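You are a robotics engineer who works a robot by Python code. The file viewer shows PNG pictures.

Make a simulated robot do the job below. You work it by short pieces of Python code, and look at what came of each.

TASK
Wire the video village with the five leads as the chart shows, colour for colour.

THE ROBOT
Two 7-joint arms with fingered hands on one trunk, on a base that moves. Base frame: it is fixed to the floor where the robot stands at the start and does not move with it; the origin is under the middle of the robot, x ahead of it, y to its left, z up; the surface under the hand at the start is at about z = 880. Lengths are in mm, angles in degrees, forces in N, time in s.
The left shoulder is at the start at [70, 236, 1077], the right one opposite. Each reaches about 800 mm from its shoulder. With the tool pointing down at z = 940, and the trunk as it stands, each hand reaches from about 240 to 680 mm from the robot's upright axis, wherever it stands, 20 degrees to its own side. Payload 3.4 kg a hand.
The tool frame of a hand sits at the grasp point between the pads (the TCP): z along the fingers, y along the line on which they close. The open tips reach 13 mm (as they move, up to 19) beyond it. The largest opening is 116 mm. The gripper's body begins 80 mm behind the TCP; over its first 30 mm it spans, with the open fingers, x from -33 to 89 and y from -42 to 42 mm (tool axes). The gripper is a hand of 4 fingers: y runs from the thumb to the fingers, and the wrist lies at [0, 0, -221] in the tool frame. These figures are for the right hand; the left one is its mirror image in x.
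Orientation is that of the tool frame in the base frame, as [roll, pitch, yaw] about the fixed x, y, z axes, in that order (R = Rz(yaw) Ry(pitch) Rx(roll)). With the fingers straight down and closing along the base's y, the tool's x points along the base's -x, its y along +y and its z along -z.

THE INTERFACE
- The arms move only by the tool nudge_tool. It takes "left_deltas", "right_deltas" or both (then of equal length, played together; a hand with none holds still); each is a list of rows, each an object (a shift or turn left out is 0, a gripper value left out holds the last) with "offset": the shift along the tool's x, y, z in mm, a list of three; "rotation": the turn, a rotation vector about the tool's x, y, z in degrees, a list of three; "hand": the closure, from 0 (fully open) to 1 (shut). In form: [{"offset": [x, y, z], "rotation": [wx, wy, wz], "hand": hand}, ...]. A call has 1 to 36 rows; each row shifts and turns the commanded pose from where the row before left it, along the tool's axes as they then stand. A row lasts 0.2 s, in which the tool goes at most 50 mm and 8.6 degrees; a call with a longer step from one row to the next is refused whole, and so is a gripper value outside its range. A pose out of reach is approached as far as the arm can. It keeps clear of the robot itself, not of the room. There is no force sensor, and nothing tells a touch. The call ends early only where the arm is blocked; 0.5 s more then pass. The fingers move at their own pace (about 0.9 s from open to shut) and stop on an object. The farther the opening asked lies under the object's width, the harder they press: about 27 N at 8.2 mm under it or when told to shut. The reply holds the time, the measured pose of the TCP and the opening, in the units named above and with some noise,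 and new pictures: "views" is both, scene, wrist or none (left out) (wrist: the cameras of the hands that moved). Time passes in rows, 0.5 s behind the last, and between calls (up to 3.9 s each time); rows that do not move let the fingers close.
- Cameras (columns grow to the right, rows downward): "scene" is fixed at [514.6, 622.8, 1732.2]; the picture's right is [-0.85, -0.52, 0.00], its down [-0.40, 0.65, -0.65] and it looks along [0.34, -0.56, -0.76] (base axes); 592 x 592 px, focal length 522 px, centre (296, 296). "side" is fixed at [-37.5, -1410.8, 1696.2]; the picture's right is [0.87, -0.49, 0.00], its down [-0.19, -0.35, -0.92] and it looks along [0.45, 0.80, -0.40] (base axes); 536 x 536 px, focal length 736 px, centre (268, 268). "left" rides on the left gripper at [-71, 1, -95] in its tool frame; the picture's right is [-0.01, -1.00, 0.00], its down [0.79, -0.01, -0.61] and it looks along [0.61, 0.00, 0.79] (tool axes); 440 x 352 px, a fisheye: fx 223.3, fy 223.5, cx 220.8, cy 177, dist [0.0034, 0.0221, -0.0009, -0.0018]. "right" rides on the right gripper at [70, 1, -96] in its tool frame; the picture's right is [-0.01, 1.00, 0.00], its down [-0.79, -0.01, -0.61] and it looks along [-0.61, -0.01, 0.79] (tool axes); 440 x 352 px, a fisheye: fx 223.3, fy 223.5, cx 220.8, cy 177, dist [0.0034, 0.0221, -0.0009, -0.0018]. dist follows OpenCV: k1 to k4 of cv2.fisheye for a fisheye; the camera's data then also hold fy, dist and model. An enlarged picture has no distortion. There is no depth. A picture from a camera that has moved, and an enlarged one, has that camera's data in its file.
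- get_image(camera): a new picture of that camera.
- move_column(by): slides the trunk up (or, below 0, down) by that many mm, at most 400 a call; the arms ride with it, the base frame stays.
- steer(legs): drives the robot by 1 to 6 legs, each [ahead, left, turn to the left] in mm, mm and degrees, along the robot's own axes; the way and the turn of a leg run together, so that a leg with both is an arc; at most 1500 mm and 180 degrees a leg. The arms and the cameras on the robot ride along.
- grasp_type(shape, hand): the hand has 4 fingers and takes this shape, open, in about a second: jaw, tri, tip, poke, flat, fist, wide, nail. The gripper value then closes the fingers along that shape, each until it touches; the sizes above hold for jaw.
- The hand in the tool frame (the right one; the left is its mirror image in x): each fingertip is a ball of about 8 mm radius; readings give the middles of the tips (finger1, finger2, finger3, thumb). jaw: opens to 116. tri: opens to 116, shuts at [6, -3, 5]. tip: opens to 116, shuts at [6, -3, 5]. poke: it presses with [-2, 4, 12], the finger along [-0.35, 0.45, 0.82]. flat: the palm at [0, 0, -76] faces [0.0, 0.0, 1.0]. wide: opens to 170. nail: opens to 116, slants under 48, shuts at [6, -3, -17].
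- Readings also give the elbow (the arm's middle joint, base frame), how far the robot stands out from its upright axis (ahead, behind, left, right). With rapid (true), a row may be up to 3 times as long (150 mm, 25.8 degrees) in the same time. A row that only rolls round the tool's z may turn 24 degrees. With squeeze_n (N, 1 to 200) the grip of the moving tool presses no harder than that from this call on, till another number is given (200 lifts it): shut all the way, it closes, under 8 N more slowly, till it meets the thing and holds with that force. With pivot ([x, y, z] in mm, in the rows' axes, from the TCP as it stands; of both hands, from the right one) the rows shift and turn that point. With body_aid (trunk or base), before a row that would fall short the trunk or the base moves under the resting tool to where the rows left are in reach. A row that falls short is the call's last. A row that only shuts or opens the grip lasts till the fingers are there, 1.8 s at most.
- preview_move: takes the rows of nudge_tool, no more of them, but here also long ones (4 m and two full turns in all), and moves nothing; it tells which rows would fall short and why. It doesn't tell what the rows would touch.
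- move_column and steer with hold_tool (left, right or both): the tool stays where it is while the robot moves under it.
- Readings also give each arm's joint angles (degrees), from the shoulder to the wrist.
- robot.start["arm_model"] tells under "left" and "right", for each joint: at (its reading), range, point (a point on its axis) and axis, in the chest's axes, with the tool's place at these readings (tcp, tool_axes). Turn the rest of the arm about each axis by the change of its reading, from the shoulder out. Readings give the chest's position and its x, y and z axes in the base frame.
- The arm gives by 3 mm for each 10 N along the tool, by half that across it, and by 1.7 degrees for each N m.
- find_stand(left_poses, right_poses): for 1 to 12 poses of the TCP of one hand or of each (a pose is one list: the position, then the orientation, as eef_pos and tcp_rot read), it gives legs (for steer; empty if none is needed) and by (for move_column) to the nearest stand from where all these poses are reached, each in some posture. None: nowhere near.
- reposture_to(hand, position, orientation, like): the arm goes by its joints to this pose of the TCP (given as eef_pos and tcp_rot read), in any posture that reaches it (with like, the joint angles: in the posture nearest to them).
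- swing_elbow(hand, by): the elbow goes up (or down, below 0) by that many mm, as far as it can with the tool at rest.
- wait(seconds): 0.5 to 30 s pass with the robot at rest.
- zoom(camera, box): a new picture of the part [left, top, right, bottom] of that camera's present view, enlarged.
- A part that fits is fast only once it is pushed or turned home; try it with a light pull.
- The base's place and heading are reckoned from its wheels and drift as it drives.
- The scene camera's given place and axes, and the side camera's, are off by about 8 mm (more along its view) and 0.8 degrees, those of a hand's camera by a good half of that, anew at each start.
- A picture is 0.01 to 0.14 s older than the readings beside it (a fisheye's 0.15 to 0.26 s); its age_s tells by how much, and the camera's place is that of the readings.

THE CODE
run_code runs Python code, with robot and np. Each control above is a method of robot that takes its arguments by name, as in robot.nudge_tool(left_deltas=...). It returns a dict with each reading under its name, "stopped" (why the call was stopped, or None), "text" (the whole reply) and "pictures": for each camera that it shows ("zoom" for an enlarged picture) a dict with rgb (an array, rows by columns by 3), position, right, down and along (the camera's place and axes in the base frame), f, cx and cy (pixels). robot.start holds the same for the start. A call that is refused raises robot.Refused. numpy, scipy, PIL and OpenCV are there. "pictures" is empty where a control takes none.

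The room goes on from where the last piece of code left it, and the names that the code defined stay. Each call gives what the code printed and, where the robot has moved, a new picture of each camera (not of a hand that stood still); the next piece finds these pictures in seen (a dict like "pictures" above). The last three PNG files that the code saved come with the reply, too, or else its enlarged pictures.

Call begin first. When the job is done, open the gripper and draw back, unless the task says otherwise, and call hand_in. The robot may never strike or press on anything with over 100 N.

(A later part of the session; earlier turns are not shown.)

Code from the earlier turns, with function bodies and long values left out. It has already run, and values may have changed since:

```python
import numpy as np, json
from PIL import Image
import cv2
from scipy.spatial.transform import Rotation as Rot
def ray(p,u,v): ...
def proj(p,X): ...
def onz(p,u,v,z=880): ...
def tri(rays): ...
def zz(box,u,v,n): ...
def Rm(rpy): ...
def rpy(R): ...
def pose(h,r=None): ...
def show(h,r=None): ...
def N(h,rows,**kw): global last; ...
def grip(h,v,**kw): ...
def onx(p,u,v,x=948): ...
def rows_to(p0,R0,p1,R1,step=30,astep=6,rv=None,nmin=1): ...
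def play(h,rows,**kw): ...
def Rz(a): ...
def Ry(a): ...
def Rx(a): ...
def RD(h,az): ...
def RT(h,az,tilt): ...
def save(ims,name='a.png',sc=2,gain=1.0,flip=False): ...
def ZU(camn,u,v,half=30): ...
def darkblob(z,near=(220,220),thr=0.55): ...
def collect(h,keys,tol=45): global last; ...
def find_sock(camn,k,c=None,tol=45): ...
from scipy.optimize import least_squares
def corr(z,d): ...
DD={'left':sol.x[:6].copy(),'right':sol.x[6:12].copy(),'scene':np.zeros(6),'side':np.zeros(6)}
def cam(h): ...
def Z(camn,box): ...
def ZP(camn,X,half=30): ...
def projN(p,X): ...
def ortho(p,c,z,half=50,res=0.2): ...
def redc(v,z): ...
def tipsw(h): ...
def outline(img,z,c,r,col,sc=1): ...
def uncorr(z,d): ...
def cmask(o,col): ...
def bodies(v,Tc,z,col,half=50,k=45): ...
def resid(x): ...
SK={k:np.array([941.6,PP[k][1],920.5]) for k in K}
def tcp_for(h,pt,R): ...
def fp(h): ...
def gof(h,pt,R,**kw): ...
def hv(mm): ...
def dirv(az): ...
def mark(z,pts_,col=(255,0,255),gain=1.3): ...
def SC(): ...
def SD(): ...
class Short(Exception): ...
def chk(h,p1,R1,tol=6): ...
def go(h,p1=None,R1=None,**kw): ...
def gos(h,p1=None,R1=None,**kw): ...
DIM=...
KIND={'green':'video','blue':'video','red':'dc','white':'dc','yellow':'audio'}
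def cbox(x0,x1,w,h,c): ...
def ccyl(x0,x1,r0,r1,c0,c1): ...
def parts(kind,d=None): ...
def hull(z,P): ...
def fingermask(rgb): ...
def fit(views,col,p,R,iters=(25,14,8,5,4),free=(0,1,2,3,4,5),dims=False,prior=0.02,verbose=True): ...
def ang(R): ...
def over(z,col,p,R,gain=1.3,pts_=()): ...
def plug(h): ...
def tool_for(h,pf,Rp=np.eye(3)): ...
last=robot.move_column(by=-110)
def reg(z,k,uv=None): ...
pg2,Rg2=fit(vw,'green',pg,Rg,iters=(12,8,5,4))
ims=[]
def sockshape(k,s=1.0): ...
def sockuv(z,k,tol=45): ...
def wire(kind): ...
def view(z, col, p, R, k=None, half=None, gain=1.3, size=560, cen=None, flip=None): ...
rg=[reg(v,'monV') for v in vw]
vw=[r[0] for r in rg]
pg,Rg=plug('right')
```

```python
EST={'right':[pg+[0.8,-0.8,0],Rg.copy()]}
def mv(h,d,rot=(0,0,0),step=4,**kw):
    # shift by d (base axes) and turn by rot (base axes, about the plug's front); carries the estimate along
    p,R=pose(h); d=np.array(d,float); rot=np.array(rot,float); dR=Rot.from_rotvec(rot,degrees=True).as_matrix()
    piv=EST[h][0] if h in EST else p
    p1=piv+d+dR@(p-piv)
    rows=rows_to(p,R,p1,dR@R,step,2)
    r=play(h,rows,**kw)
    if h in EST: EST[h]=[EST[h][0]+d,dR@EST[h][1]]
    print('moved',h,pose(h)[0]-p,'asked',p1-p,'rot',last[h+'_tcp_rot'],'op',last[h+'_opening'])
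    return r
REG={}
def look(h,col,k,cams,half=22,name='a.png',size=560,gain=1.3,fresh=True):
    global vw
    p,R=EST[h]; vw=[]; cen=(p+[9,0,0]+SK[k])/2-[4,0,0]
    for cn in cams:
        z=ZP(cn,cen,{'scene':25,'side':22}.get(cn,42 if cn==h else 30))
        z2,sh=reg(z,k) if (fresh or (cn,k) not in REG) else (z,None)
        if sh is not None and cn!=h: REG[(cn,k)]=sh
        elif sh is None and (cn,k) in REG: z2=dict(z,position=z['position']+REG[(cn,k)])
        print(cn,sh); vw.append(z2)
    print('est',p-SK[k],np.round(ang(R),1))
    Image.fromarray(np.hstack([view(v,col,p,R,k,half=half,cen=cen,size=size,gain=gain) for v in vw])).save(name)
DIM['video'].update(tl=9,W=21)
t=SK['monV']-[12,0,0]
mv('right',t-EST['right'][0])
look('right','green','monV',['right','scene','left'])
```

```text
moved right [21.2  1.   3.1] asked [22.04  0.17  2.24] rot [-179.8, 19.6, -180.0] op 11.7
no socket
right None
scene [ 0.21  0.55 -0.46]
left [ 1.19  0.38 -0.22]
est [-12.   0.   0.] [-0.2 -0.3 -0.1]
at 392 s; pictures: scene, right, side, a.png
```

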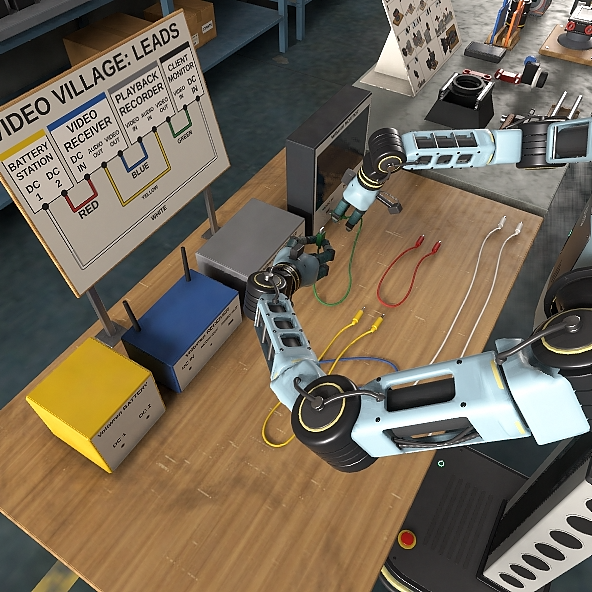

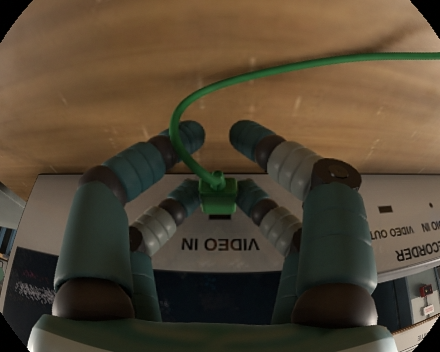

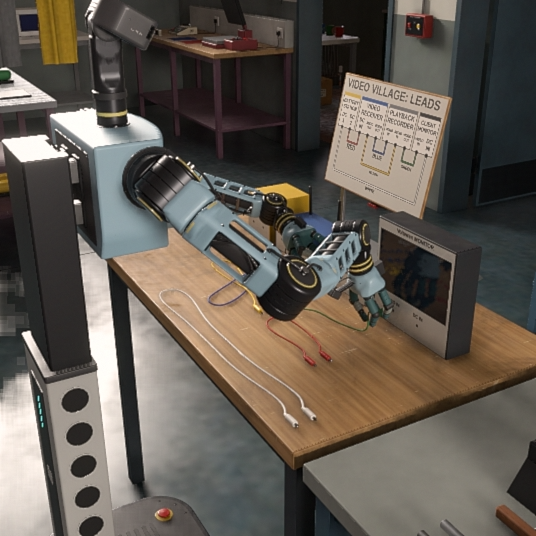

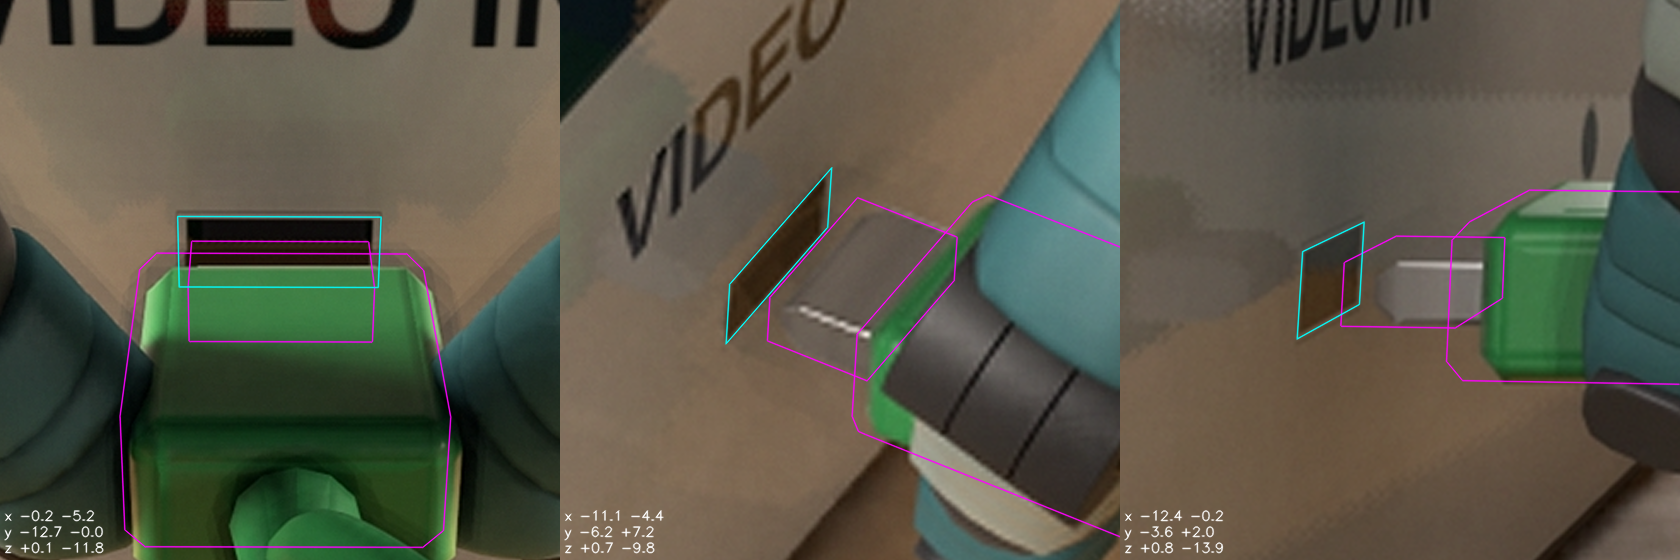

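```python
_look=look
def W(s=0.5):
    global last
    last=robot.wait(seconds=s); return last
def look(*a,**k):
    W(0.7); _look(*a,**k)
look('right','green','monV',['right','scene','left'])
```

```text
no socket
right None
scene [ 0.19  0.55 -0.47]
left [ 1.22  0.4  -0.25]
est [-12.   0.   0.] [-0.2 -0.3 -0.1]
at 393 s; pictures: scene, side, a.png
```

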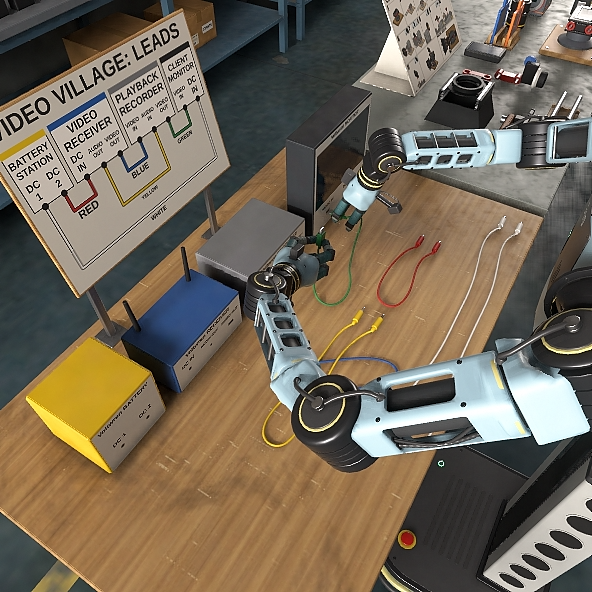

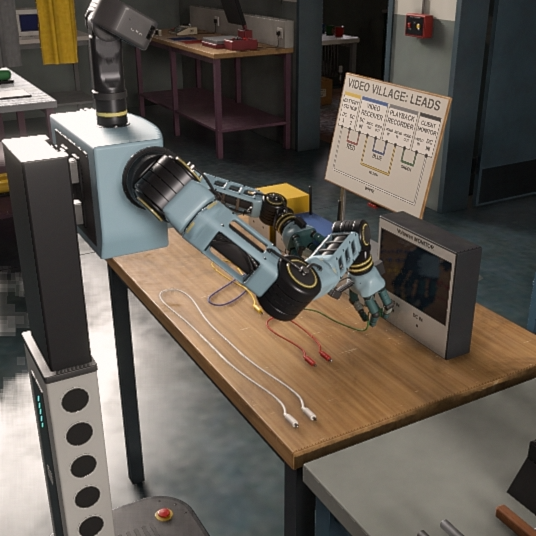

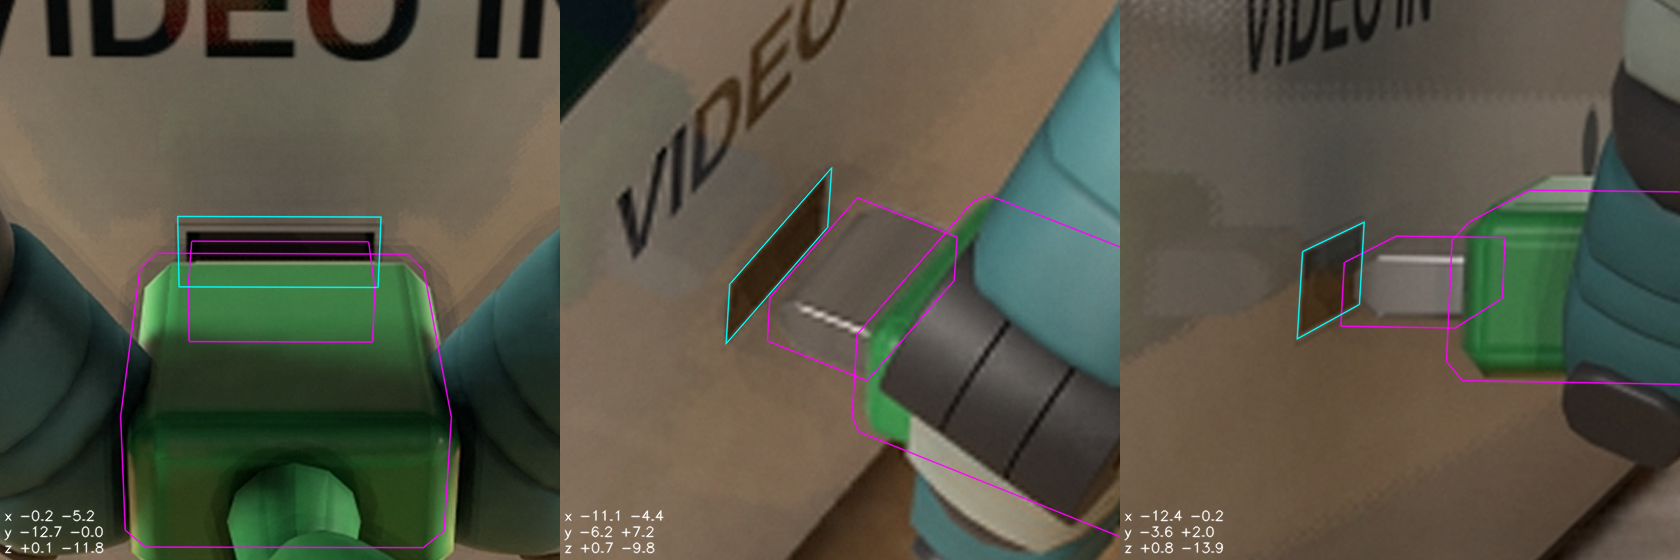

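```python
EST['right'][0]+=[-1.2,-0.5,0.6]
mv('right',[2,0.5,-0.6]);mv('right',[6,0,0],step=2)
look('right','green','monV',['right','scene','left'],fresh=False)
```

```text
moved right [ 1.8 -1.5  0.2] asked [ 2.   0.5 -0.6] rot [-179.8, 19.7, -180.0] op 11.7
moved right [ 4.8  1.2 -1. ] asked [6. 0. 0.] rot [-179.8, 19.6, -180.0] op 11.8
no socket
right None
scene None
left None
est [-5.2  0.   0. ] [-0.2 -0.3 -0.1]
at 395 s; pictures: scene, right, side, a.png
```

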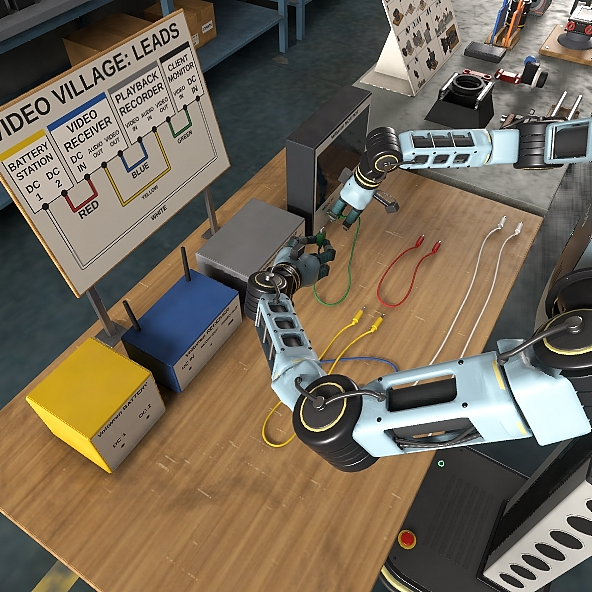

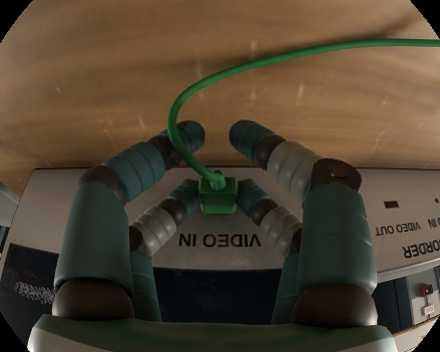

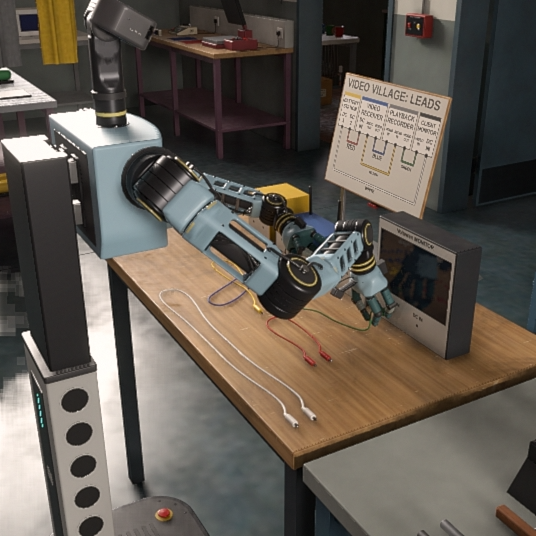

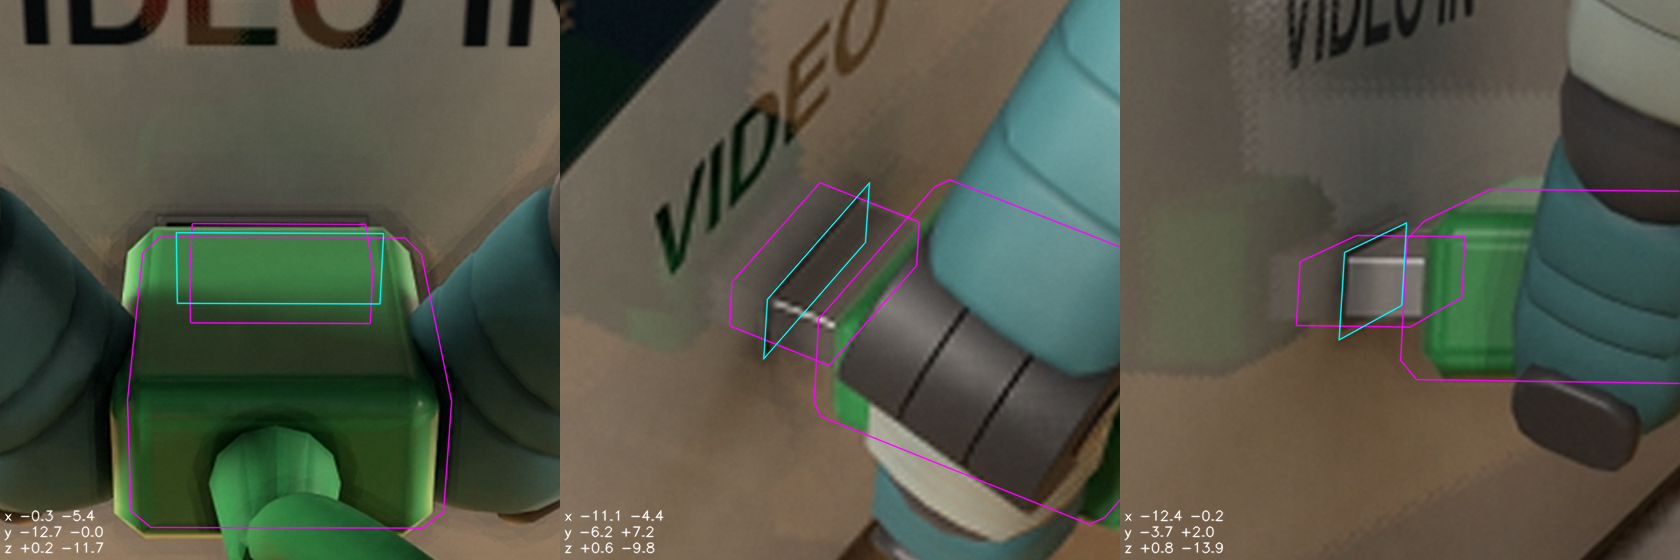

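```python
EST['right'][0]+=[-1.5,0,0]
mv('right',[6.5,0,-0.3],step=1.5)
look('right','green','monV',['scene','left'],fresh=False,name='a.png',size=440)
mv('right',[2.5,0,0],step=1.3)
look('right','green','monV',['scene','left'],fresh=False,name='b.png',size=440)
```

```text
moved right [ 6.3 -1.6  0. ] asked [ 6.5  0.  -0.3] rot [-179.7, 19.6, -180.0] op 11.8
scene None
left None
est [-0.2  0.  -0.3] [-0.2 -0.3 -0.1]
moved right [ 1.4  0.6 -0.2] asked [2.5 0.  0. ] rot [-179.7, 19.6, -180.0] op 11.8
scene None
left None
est [ 2.3  0.  -0.3] [-0.2 -0.3 -0.1]
at 399 s; pictures: scene, right, side, a.png, b.png
```

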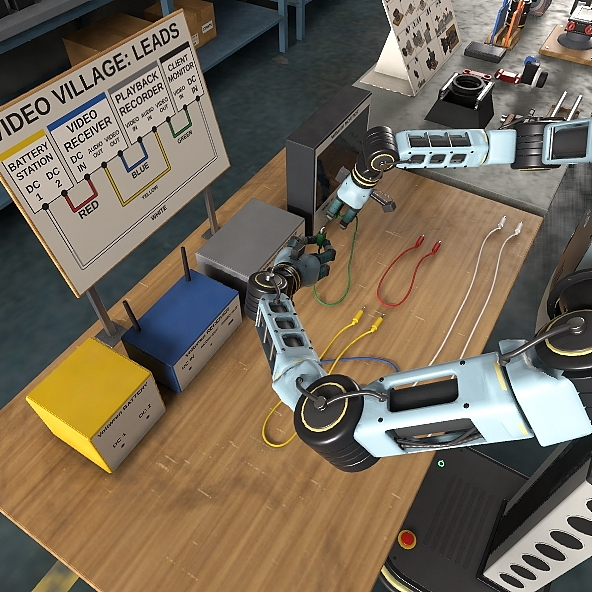

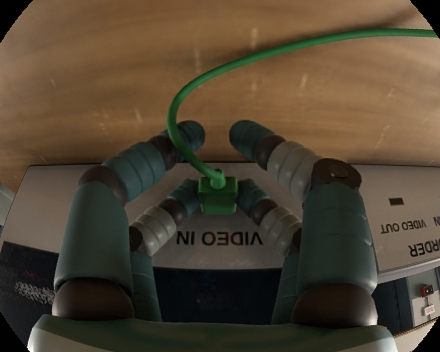

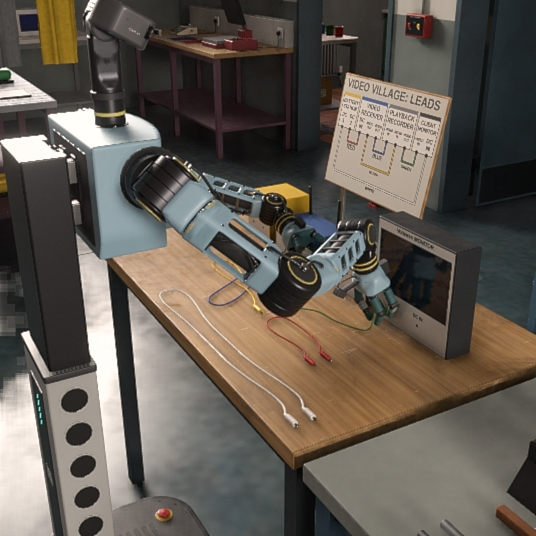

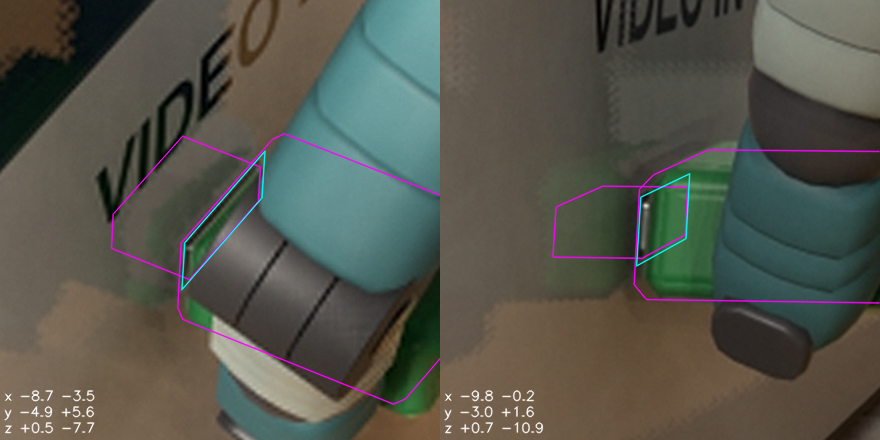

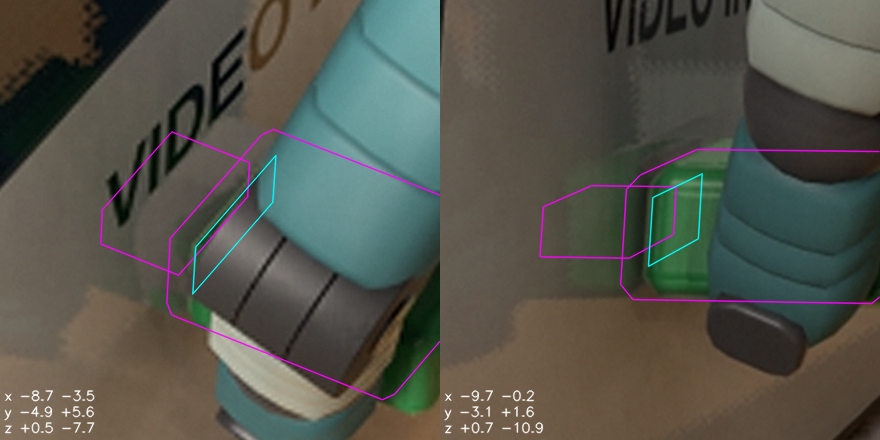

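```python
def snap(cn,k,half=16,size=400,gain=1.5):
    cen=SK[k]-[6,0,0]
    z=ZP(cn,cen,{'scene':25,'side':22}.get(cn,30))
    if (cn,k) in REG: z=dict(z,position=z['position']+REG[(cn,k)])
    return view(z,None,cen,np.eye(3),None,half=half,cen=cen,size=size,gain=gain)
ims=[]
for d in [1.5,-3,-1.5,-1.0]:
    mv('right',[d,0,0],step=1.0);W(0.7);ims.append(snap('left','monV'));print(EST['right'][0]-SK['monV'],pose('right')[0])
Image.fromarray(np.hstack(ims)).save('a.png')
```

```text
moved right [0. 0. 0.] asked [1.5 0.  0. ] rot [-179.7, 19.6, -180.0] op 11.8
[ 3.8  0.  -0.3] [ 907.4 -225.2  918. ]
moved right [-0.3  0.   0.3] asked [-3.  0.  0.] rot [-179.7, 19.6, -179.9] op 11.8
[ 0.8  0.  -0.3] [ 907.  -225.2  918.2]
moved right [-0.1 -0.1  0. ] asked [-1.5  0.   0. ] rot [-179.7, 19.7, -179.9] op 11.8
[-0.7  0.  -0.3] [ 906.9 -225.3  918.2]
moved right [-0.1  0.1  0. ] asked [-1.  0.  0.] rot [-179.7, 19.7, -179.9] op 11.8
[-1.7  0.  -0.3] [ 906.8 -225.2  918.2]
at 404 s; pictures: scene, side, a.png
```

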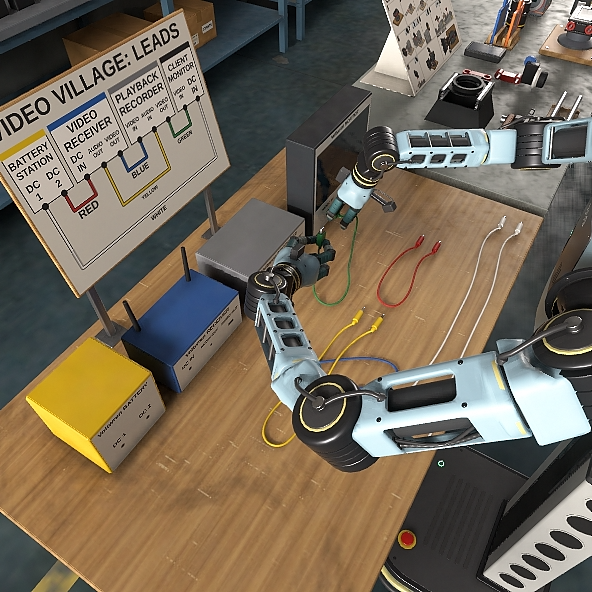

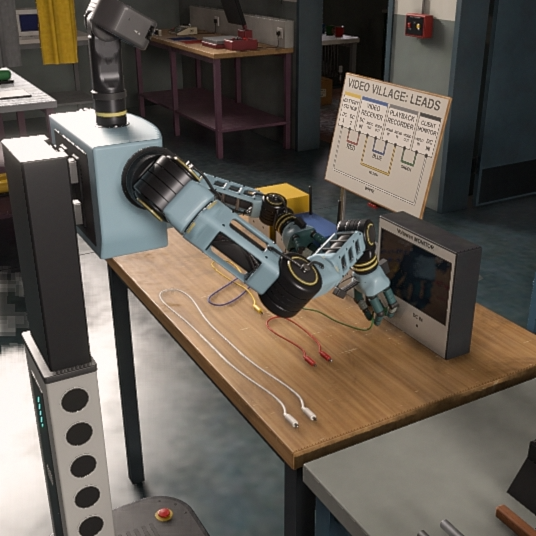

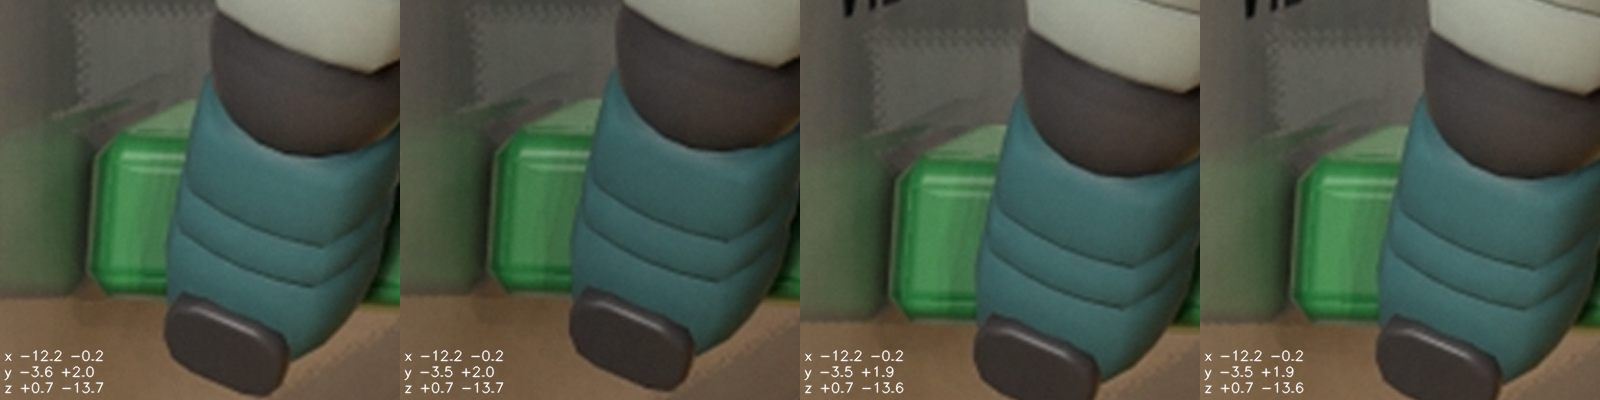

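```python
mv('right',[2.7,0,0],step=1.4)
N('right',[{'hand':hv(w)} for w in (18,26,34,45,60,80)]);W(0.7)
c1=cam('right');EST.pop('right')
mv('right',[-10,0,25],step=6);W(0.7);c2=cam('right')
save([c1,c2,snap('left','monV',half=25,size=352)],sc=1.3)
```

```text
moved right [0.3 0.1 0. ] asked [2.7 0.  0. ] rot [-179.7, 19.6, -180.0] op 11.8
moved right [-8.5 -0.2 26.5] asked [-10.   0.  25.] rot [-179.8, 19.7, -180.0] op 79.8
at 412 s; pictures: scene, right, side, a.png
```

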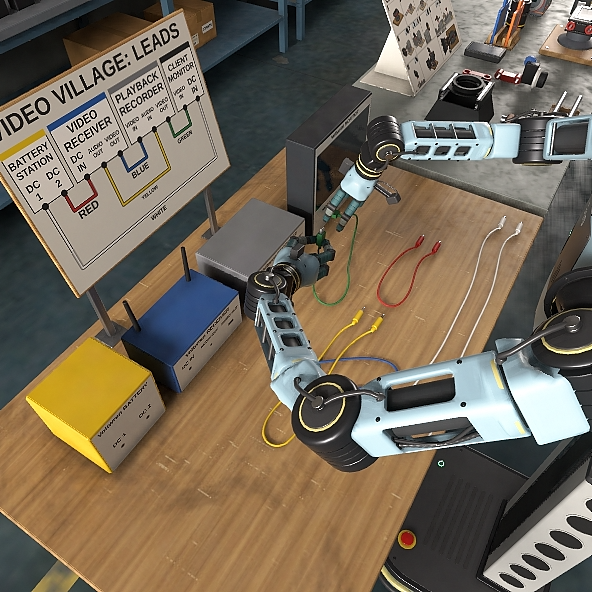

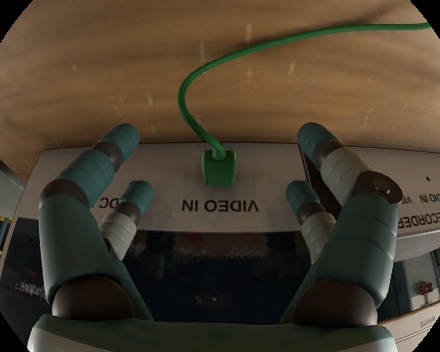

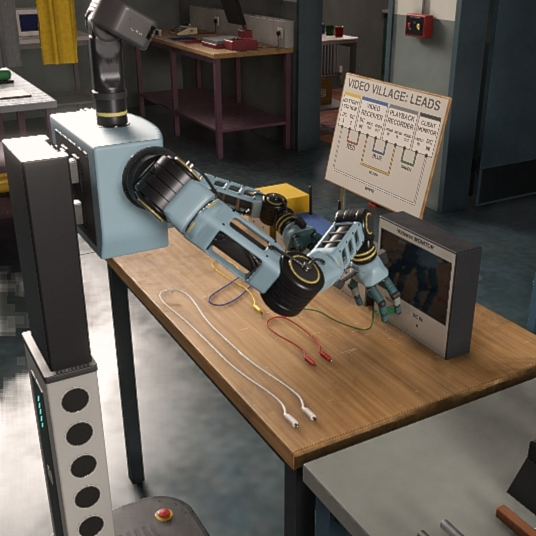

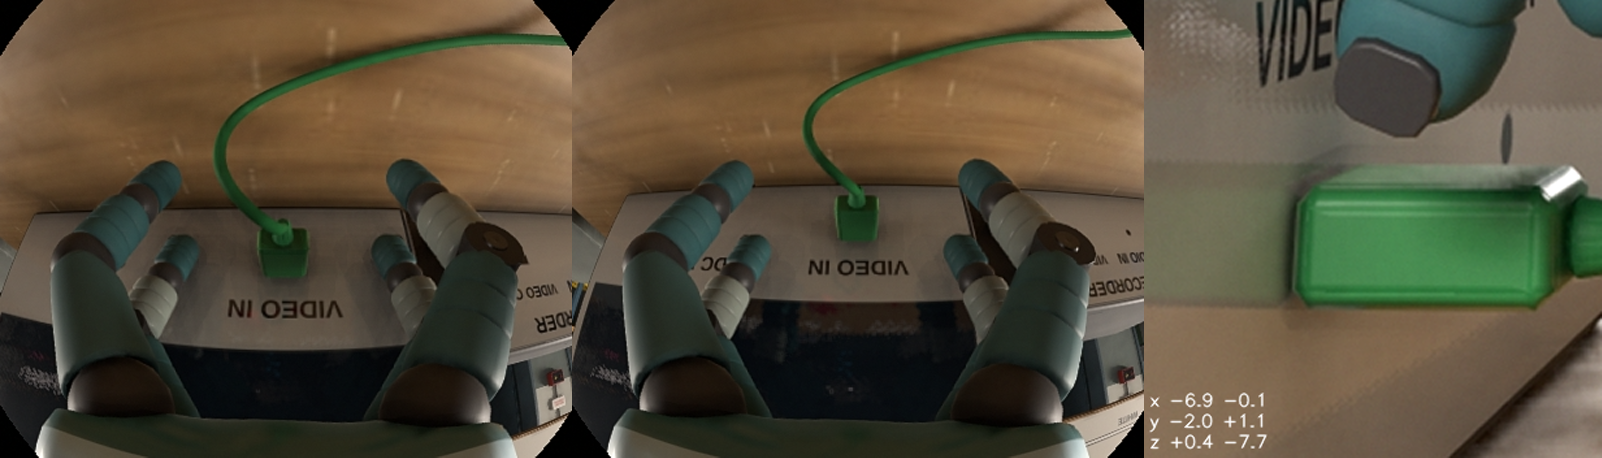

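```python
go('right',[820,-260,1020],RT('right',0,10));go('right',[720,-330,1060],RT('right',20,0));show('right')
gos('left',[820,20,1010],RT('left',-70,20),n=14);show('left')
print('base corners from start picture')
L0=corr(robot.start['pictures']['left'],DD['left'])
for zz_ in (150,250,300): print(zz_,[onz(L0,u,v,zz_) for u,v in ((228,110),(309,112),(268,95))])
print('estop',tri([ray(SC(),407,538),ray(SD(),164,513)]))
print('table corner near right',onz(SD(),295,460,881),'near left',onz(SD(),99,241,881),onz(SC(),543,215,881))
print('leg',onx(SD(),292,530,530),onx(SD(),137,480,540))
print(last['stands out'])
```

```text
right [724.1, -325.9, 1064.9] [179.9, -0.3, -159.9] op 79.8 J [33.6, 74.9, -30.8, 122.4, -98.5, 99.9, 109.7] elb [472.1, -494.5, 1242.7] stop None
time_s: 414.7
left_eef_pos: [865.3, -41.5, 986.6]
left_tcp_rot: [-179.9, -70.0, -84.8]
left_opening: 0.0
left_shape: jaw
left_fingertips: [[-19.0, 8.0, 6.4], [19.1, 12.9, 4.6], [18.9, -9.1, 4.1], [-19.4, -2.0, 4.9]]
left_joint angles: [52.8, 28.7, -75.2, 71.4, -43.8, 41.1, 1.1]
left_elbow: [611.5, 344.6, 1151.9]
right_eef_pos: [724.1, -325.9, 1064.9]
right_tcp_rot: [179.9, -0.3, -159.9]
right_opening: 79.8
right_shape: jaw
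right_fingertips: [[19.4, 47.9, 5.4], [-19.3, 47.7, 4.2], [-18.9, -47.8, 
Traceback (most recent call last):
  File "code45", line 2, in <module>
    go('right',[820,-260,1020],RT('right',0,10));go('right',[720,-330,1060],RT('right',20,0));show('right')
                                                 ~~^^^^^^^^^^^^^^^^^^^^^^^^^^^^^^^^^^^^^^^^^^
  File "code28", line 14, in go
    if kw.get('rv') is None: chk(h,p0 if p1 is None else np.array(p1,float),R0 if R1 is None else R1)
                             ~~~^^^^^^^^^^^^^^^^^^^^^^^^^^^^^^^^^^^^^^^^^^^^^^^^^^^^^^^^^^^^^^^^^^^^^
  File "code28", line 10, in chk
    show(h); print(last['text'][:500]); raise Short(f'{h} short by {e:.1f} mm {a:.1f} deg')
                                        ^^^^^^^^^^^^^^^^^^^^^^^^^^^^^^^^^^^^^^^^^^^^^^^^^^^
Short: right short by 7.6 mm 0.3 deg
at 415 s; pictures: scene, right, side
```

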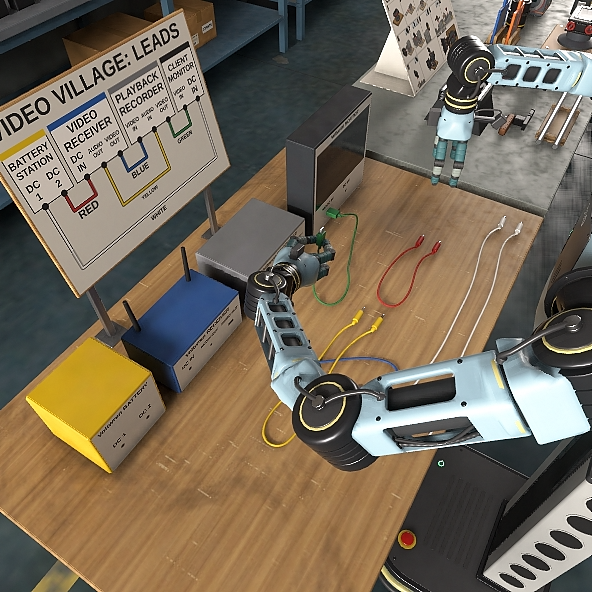

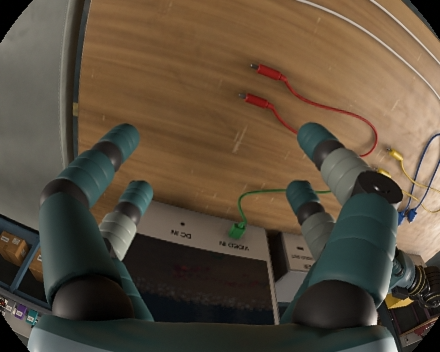

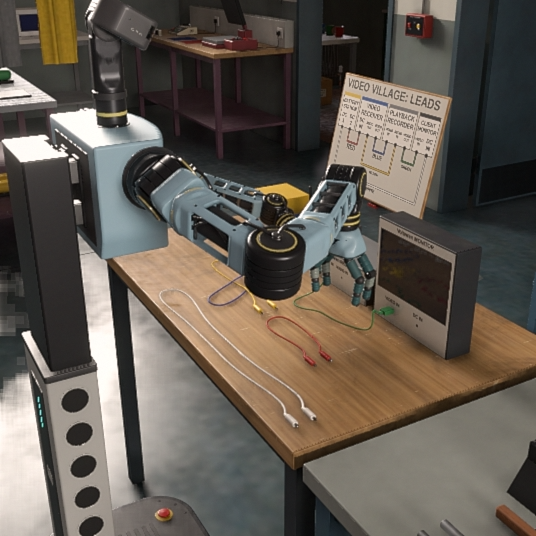

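```python
def play(h,rows,**kw):
    rows=list(rows)+[{'offset':[0,0,0]}]*2
    for i in range(0,len(rows),36):
        r=N(h,rows[i:i+36],**kw)
        if r['stopped']: break
    return r
def chk(h,p1,R1,tol=7):
    p,R=pose(h); e=np.linalg.norm(p-p1); a=np.degrees(Rot.from_matrix(R.T@R1).magnitude())
    if e>tol or a>2.5:
        show(h); print([l for l in last['text'].split('\n') if ':' not in l or 'short' in l or 'allow' in l]); raise Short(f'{h} short by {e:.1f} mm {a:.1f} deg')
W(0.5)
gos('left',[820,20,1010],RT('left',-70,20),n=14);show('left')
L0=corr(robot.start['pictures']['left'],DD['left'])
print('estop',onz(L0,249,113,300),onz(L0,249,113,200),onz(SC(),407,538,300),onz(SC(),407,538,200))
for zz_ in (200,300): print(zz_,[onz(L0,u,v,zz_) for u,v in ((228,110),(309,112),(268,95))])
print('table corner near right',onz(SD(),295,460,881),'near left',onz(SD(),99,241,881),onz(SC(),543,215,881))
print('leg',onx(SD(),292,530,530),onx(SD(),137,480,540))
print(last['stands out'])
```

```text
left [819.9, 20.9, 1009.9] [179.7, -20.3, -70.2] op 0.0 J [103.2, 27.0, -119.8, 99.1, -79.3, 44.8, 85.6] elb [659.4, 337.6, 1341.6] stop None
estop [161.13 128.73 300.  ] [124.03 114.89 200.  ] [470.49 133.81 300.  ] [467.53 100.15 200.  ]
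200 [array([138.69, 226.72, 200.  ]), array([ 148.96, -221.34,  200.  ]), array([228.74,  21.68, 200.  ])]
300 [array([174.48, 230.57, 300.  ]), array([ 183.83, -177.46,  300.  ]), array([256.48,  43.85, 300.  ])]
table corner near right [ 496.68 -533.85  881.  ] near left [508.68 635.13 881.  ] [ 507.85 -530.55  881.  ]
leg [ 530.   -469.23  654.02] [540.   601.04 -10.95]
[536.0, 263.0, 409.0, 570.0]
at 419 s; pictures: scene, left, side
```

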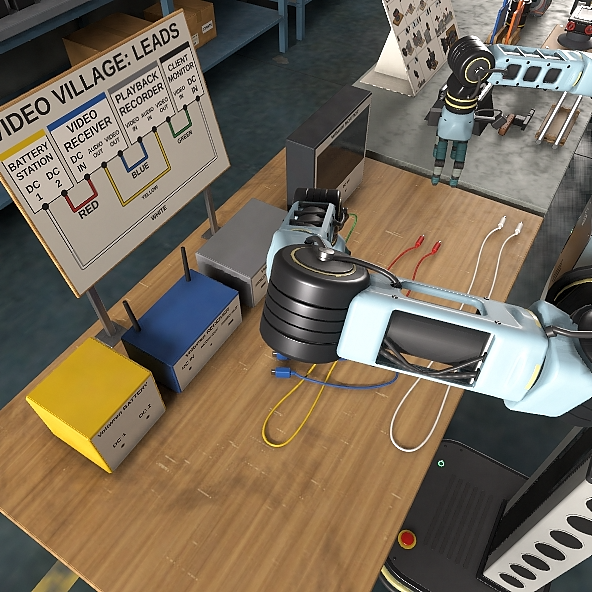

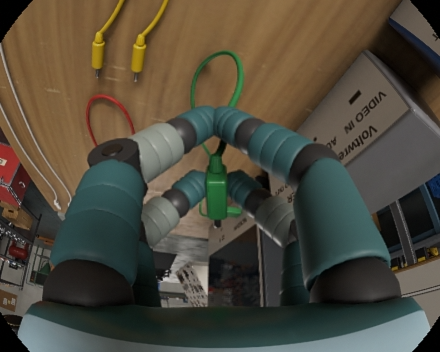

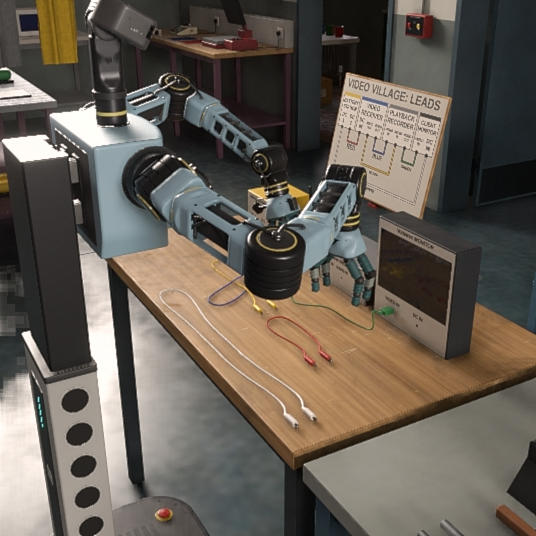

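```python
WF={'R':np.eye(3),'t':np.zeros(3)}
def pose(h,r=None):
    r=r or last
    return WF['R']@np.array(r[h+'_eef_pos'],float)+WF['t'],WF['R']@Rm(r[h+'_tcp_rot'])
def toW(z,camn):
    z=corr(z,DD[camn])
    if camn in('left','right'):
        z['position']=WF['R']@z['position']+WF['t']
        for a in('right','down','along'): z[a]=WF['R']@z[a]
    return z
def cam(h): return toW(robot.get_image(camera=h)['pictures'][h],h)
def Z(camn,box): return toW(robot.zoom(camera=camn,box=[float(b) for b in box])['pictures']['zoom'],camn)
def sockobs(h,keys,tol=70):
    W(0.7); c=cam(h); out=[]
    for k in keys:
        u,v=proj(c,SK[k])
        if not(32<u<408 and 32<v<320): continue
        z=Z(h,[u-30,v-30,u+30,v+30]); uv=sockuv(z,k,tol)
        if uv is not None: out.append((k,z,uv))
    print([(k,np.round((uv-proj(z,SK[k]))*np.linalg.norm(SK[k]-z['position'])/z['f'],1).tolist()) for k,z,uv in out])
    return out
def register(ob):
    c0=np.mean([SK[k] for k,z,uv in ob],0)
    def f(x):
        r=[]
        for k,z,uv in ob:
            X=Rz(-x[2])@(SK[k]-c0-np.r_[x[:2],0])+c0
            r+=list((proj(z,X)-uv)*np.linalg.norm(X-z['position'])/z['f'])
        return np.r_[r,x[2]/0.5*0.8]
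    s=least_squares(f,np.zeros(3),loss='soft_l1');x=s.x;print('reg',x,np.round(f(x),1))
    A=Rz(x[2]); WF['t']=A@(WF['t']-c0)+c0+np.r_[x[:2],0]; WF['R']=A@WF['R']
last=robot.steer(legs=[[0,-170,0]],hold_tool='left');print(last['stopped'],last['robot x, y, heading']);show('left');show('right')
go('right',[760,-340,1040],RT('right',20,0))
ob=sockobs('right',['monDC','rcVout','rcA','rcVin'])
gos('left',[830,30,990],RT('left',-10,15),n=14);show('left')
ob+=sockobs('left',['rcVout','rcA','rcVin','rxV','rxA'])
```

```text
None [333.8, -167.0, -0.1]
left [819.1, 24.8, 1010.4] [179.7, -20.3, -70.3] op 0.0 J [106.3, 56.0, -124.0, 105.6, -75.5, 50.0, 60.3] elb [576.9, 278.0, 1327.5] stop None
right [723.9, -495.5, 1065.1] [179.8, -0.5, -159.8] op 79.8 J [35.6, 75.7, -33.1, 122.4, -97.9, 99.3, 109.8] elb [473.2, -664.7, 1245.7] stop None
[('monDC', [0.9, 0.4])]
left [829.3, 27.9, 989.4] [179.9, -15.0, -10.2] op 0.0 J [102.3, 49.8, -121.6, 110.2, -103.5, 57.1, 144.6] elb [599.3, 260.2, 1325.1] stop None
[('rxV', [2.3, -0.2]), ('rxA', [3.0, -0.4])]
at 435 s; pictures: scene, right, left, side, 669_zoom.png, 670_zoom.png, 671_zoom.png
```

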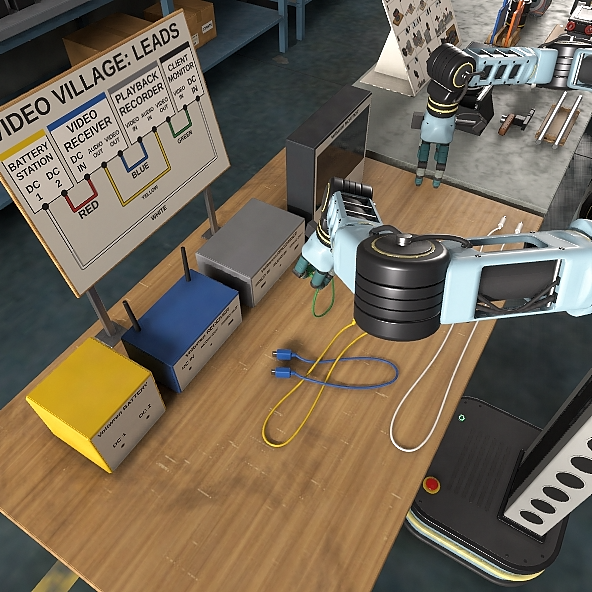

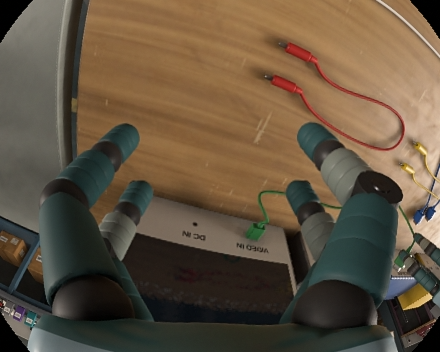

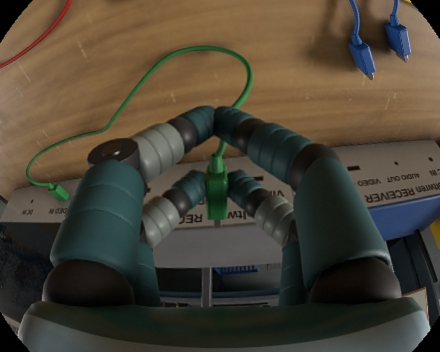

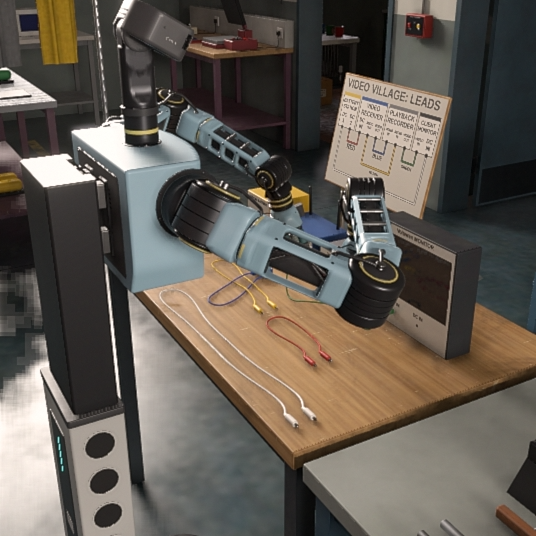

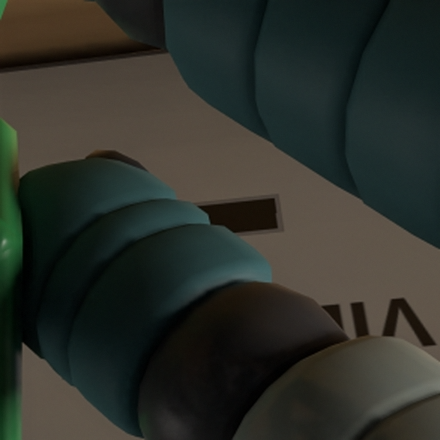

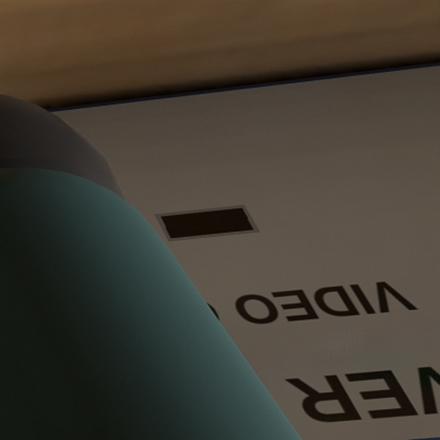

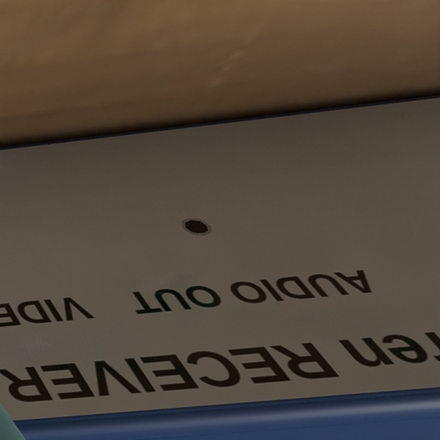

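```python
register(ob)
go('right',[700,-480,1080],RT('right',20,0))
Rl=Rz(-15)@Rx(45)@RT('left',0,-3)
gof('left',[860,25,950],Rl,step=15,astep=4);show('left')
gof('left',[860,25,905],Rl,step=8);W();print(fp('left'));show('left')
save([ZP('scene',fp('left'),30),ZP('left',fp('left'),70)],sc=1.2)
```

```text
reg [ 0.03 -1.59 -0.08] [ 0.6  0.2 -0.1 -0.1 -0.3 -0.2 -0.1]
left [840.3, 27.0, 954.6] [-134.9, 2.1, -12.6] op 0.0 J [91.5, 9.3, -127.3, 78.5, -103.9, 93.2, 149.1] elb [679.3, 90.3, 1285.2] stop None
[861.04  27.28 904.2 ]
left [841.9, 29.8, 908.1] [-134.9, 2.2, -12.7] op 0.0 J [83.7, 7.2, -127.4, 70.8, -108.2, 90.5, 148.6] elb [676.6, 80.6, 1252.1] stop None
at 449 s; pictures: scene, right, left, side, a.png
```

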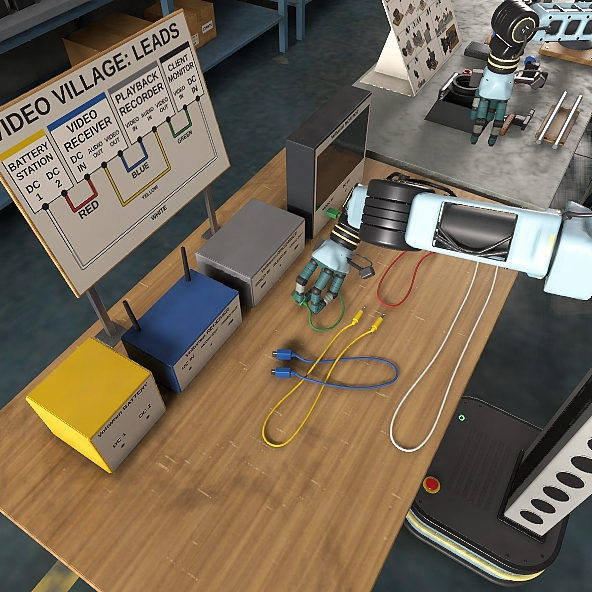

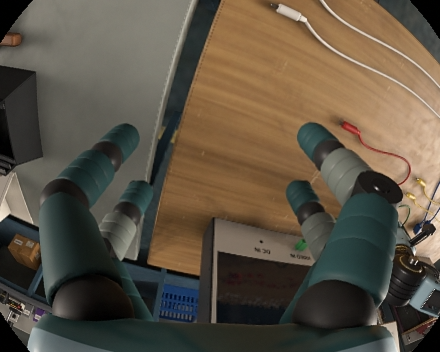

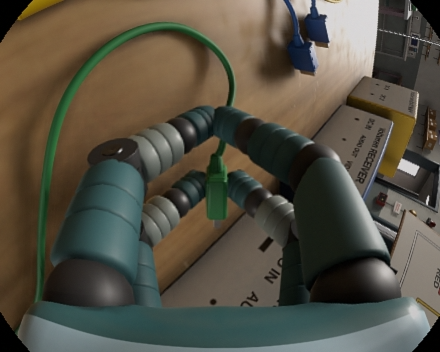

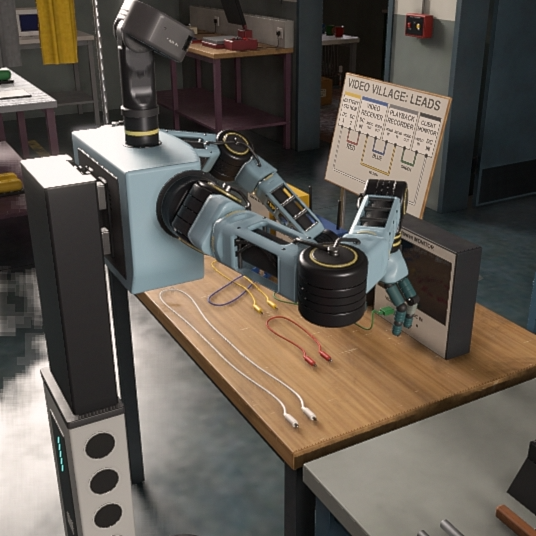

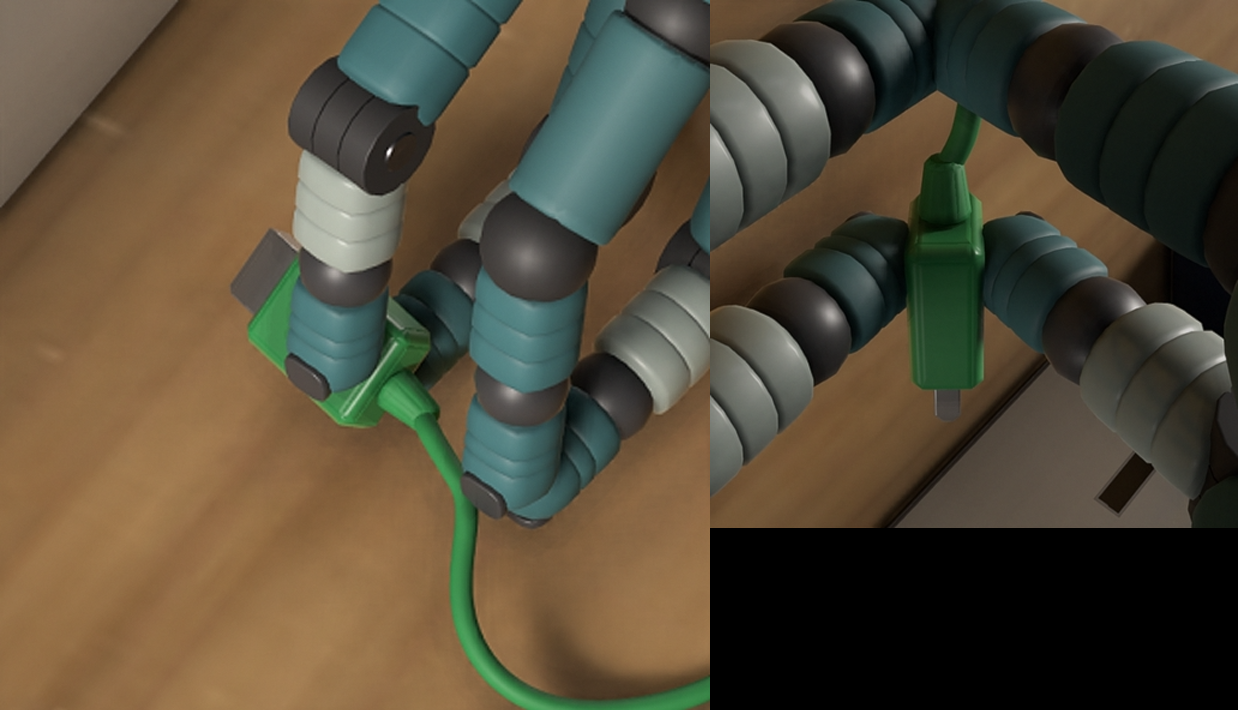

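```python
mv('left',[0,0,-2.5])
N('left',[{'hand':hv(w)} for w in (5,9,12,15,18,20)],squeeze_n=200);W(0.7)
c1=ZP('scene',[860,27,890],30)
p,R=pose('left');mv('left',[0,-22,12],step=3);mv('left',[0,-25,40],step=10);W(0.7)
c2=ZP('scene',[860,27,890],30)
save([c1,c2],sc=1)
```

```text
moved left [ 0.1  0.4 -2.2] asked [ 0.   0.  -2.5] rot [-134.9, 2.1, -12.7] op 0.0
moved left [ -1.13 -22.8   11.8 ] asked [  0. -22.  12.] rot [-134.9, 2.2, -12.5] op 21.7
moved left [  0.37 -26.2   39.2 ] asked [  0. -25.  40.] rot [-134.9, 2.1, -12.6] op 21.7
at 457 s; pictures: scene, left, side, a.png
```

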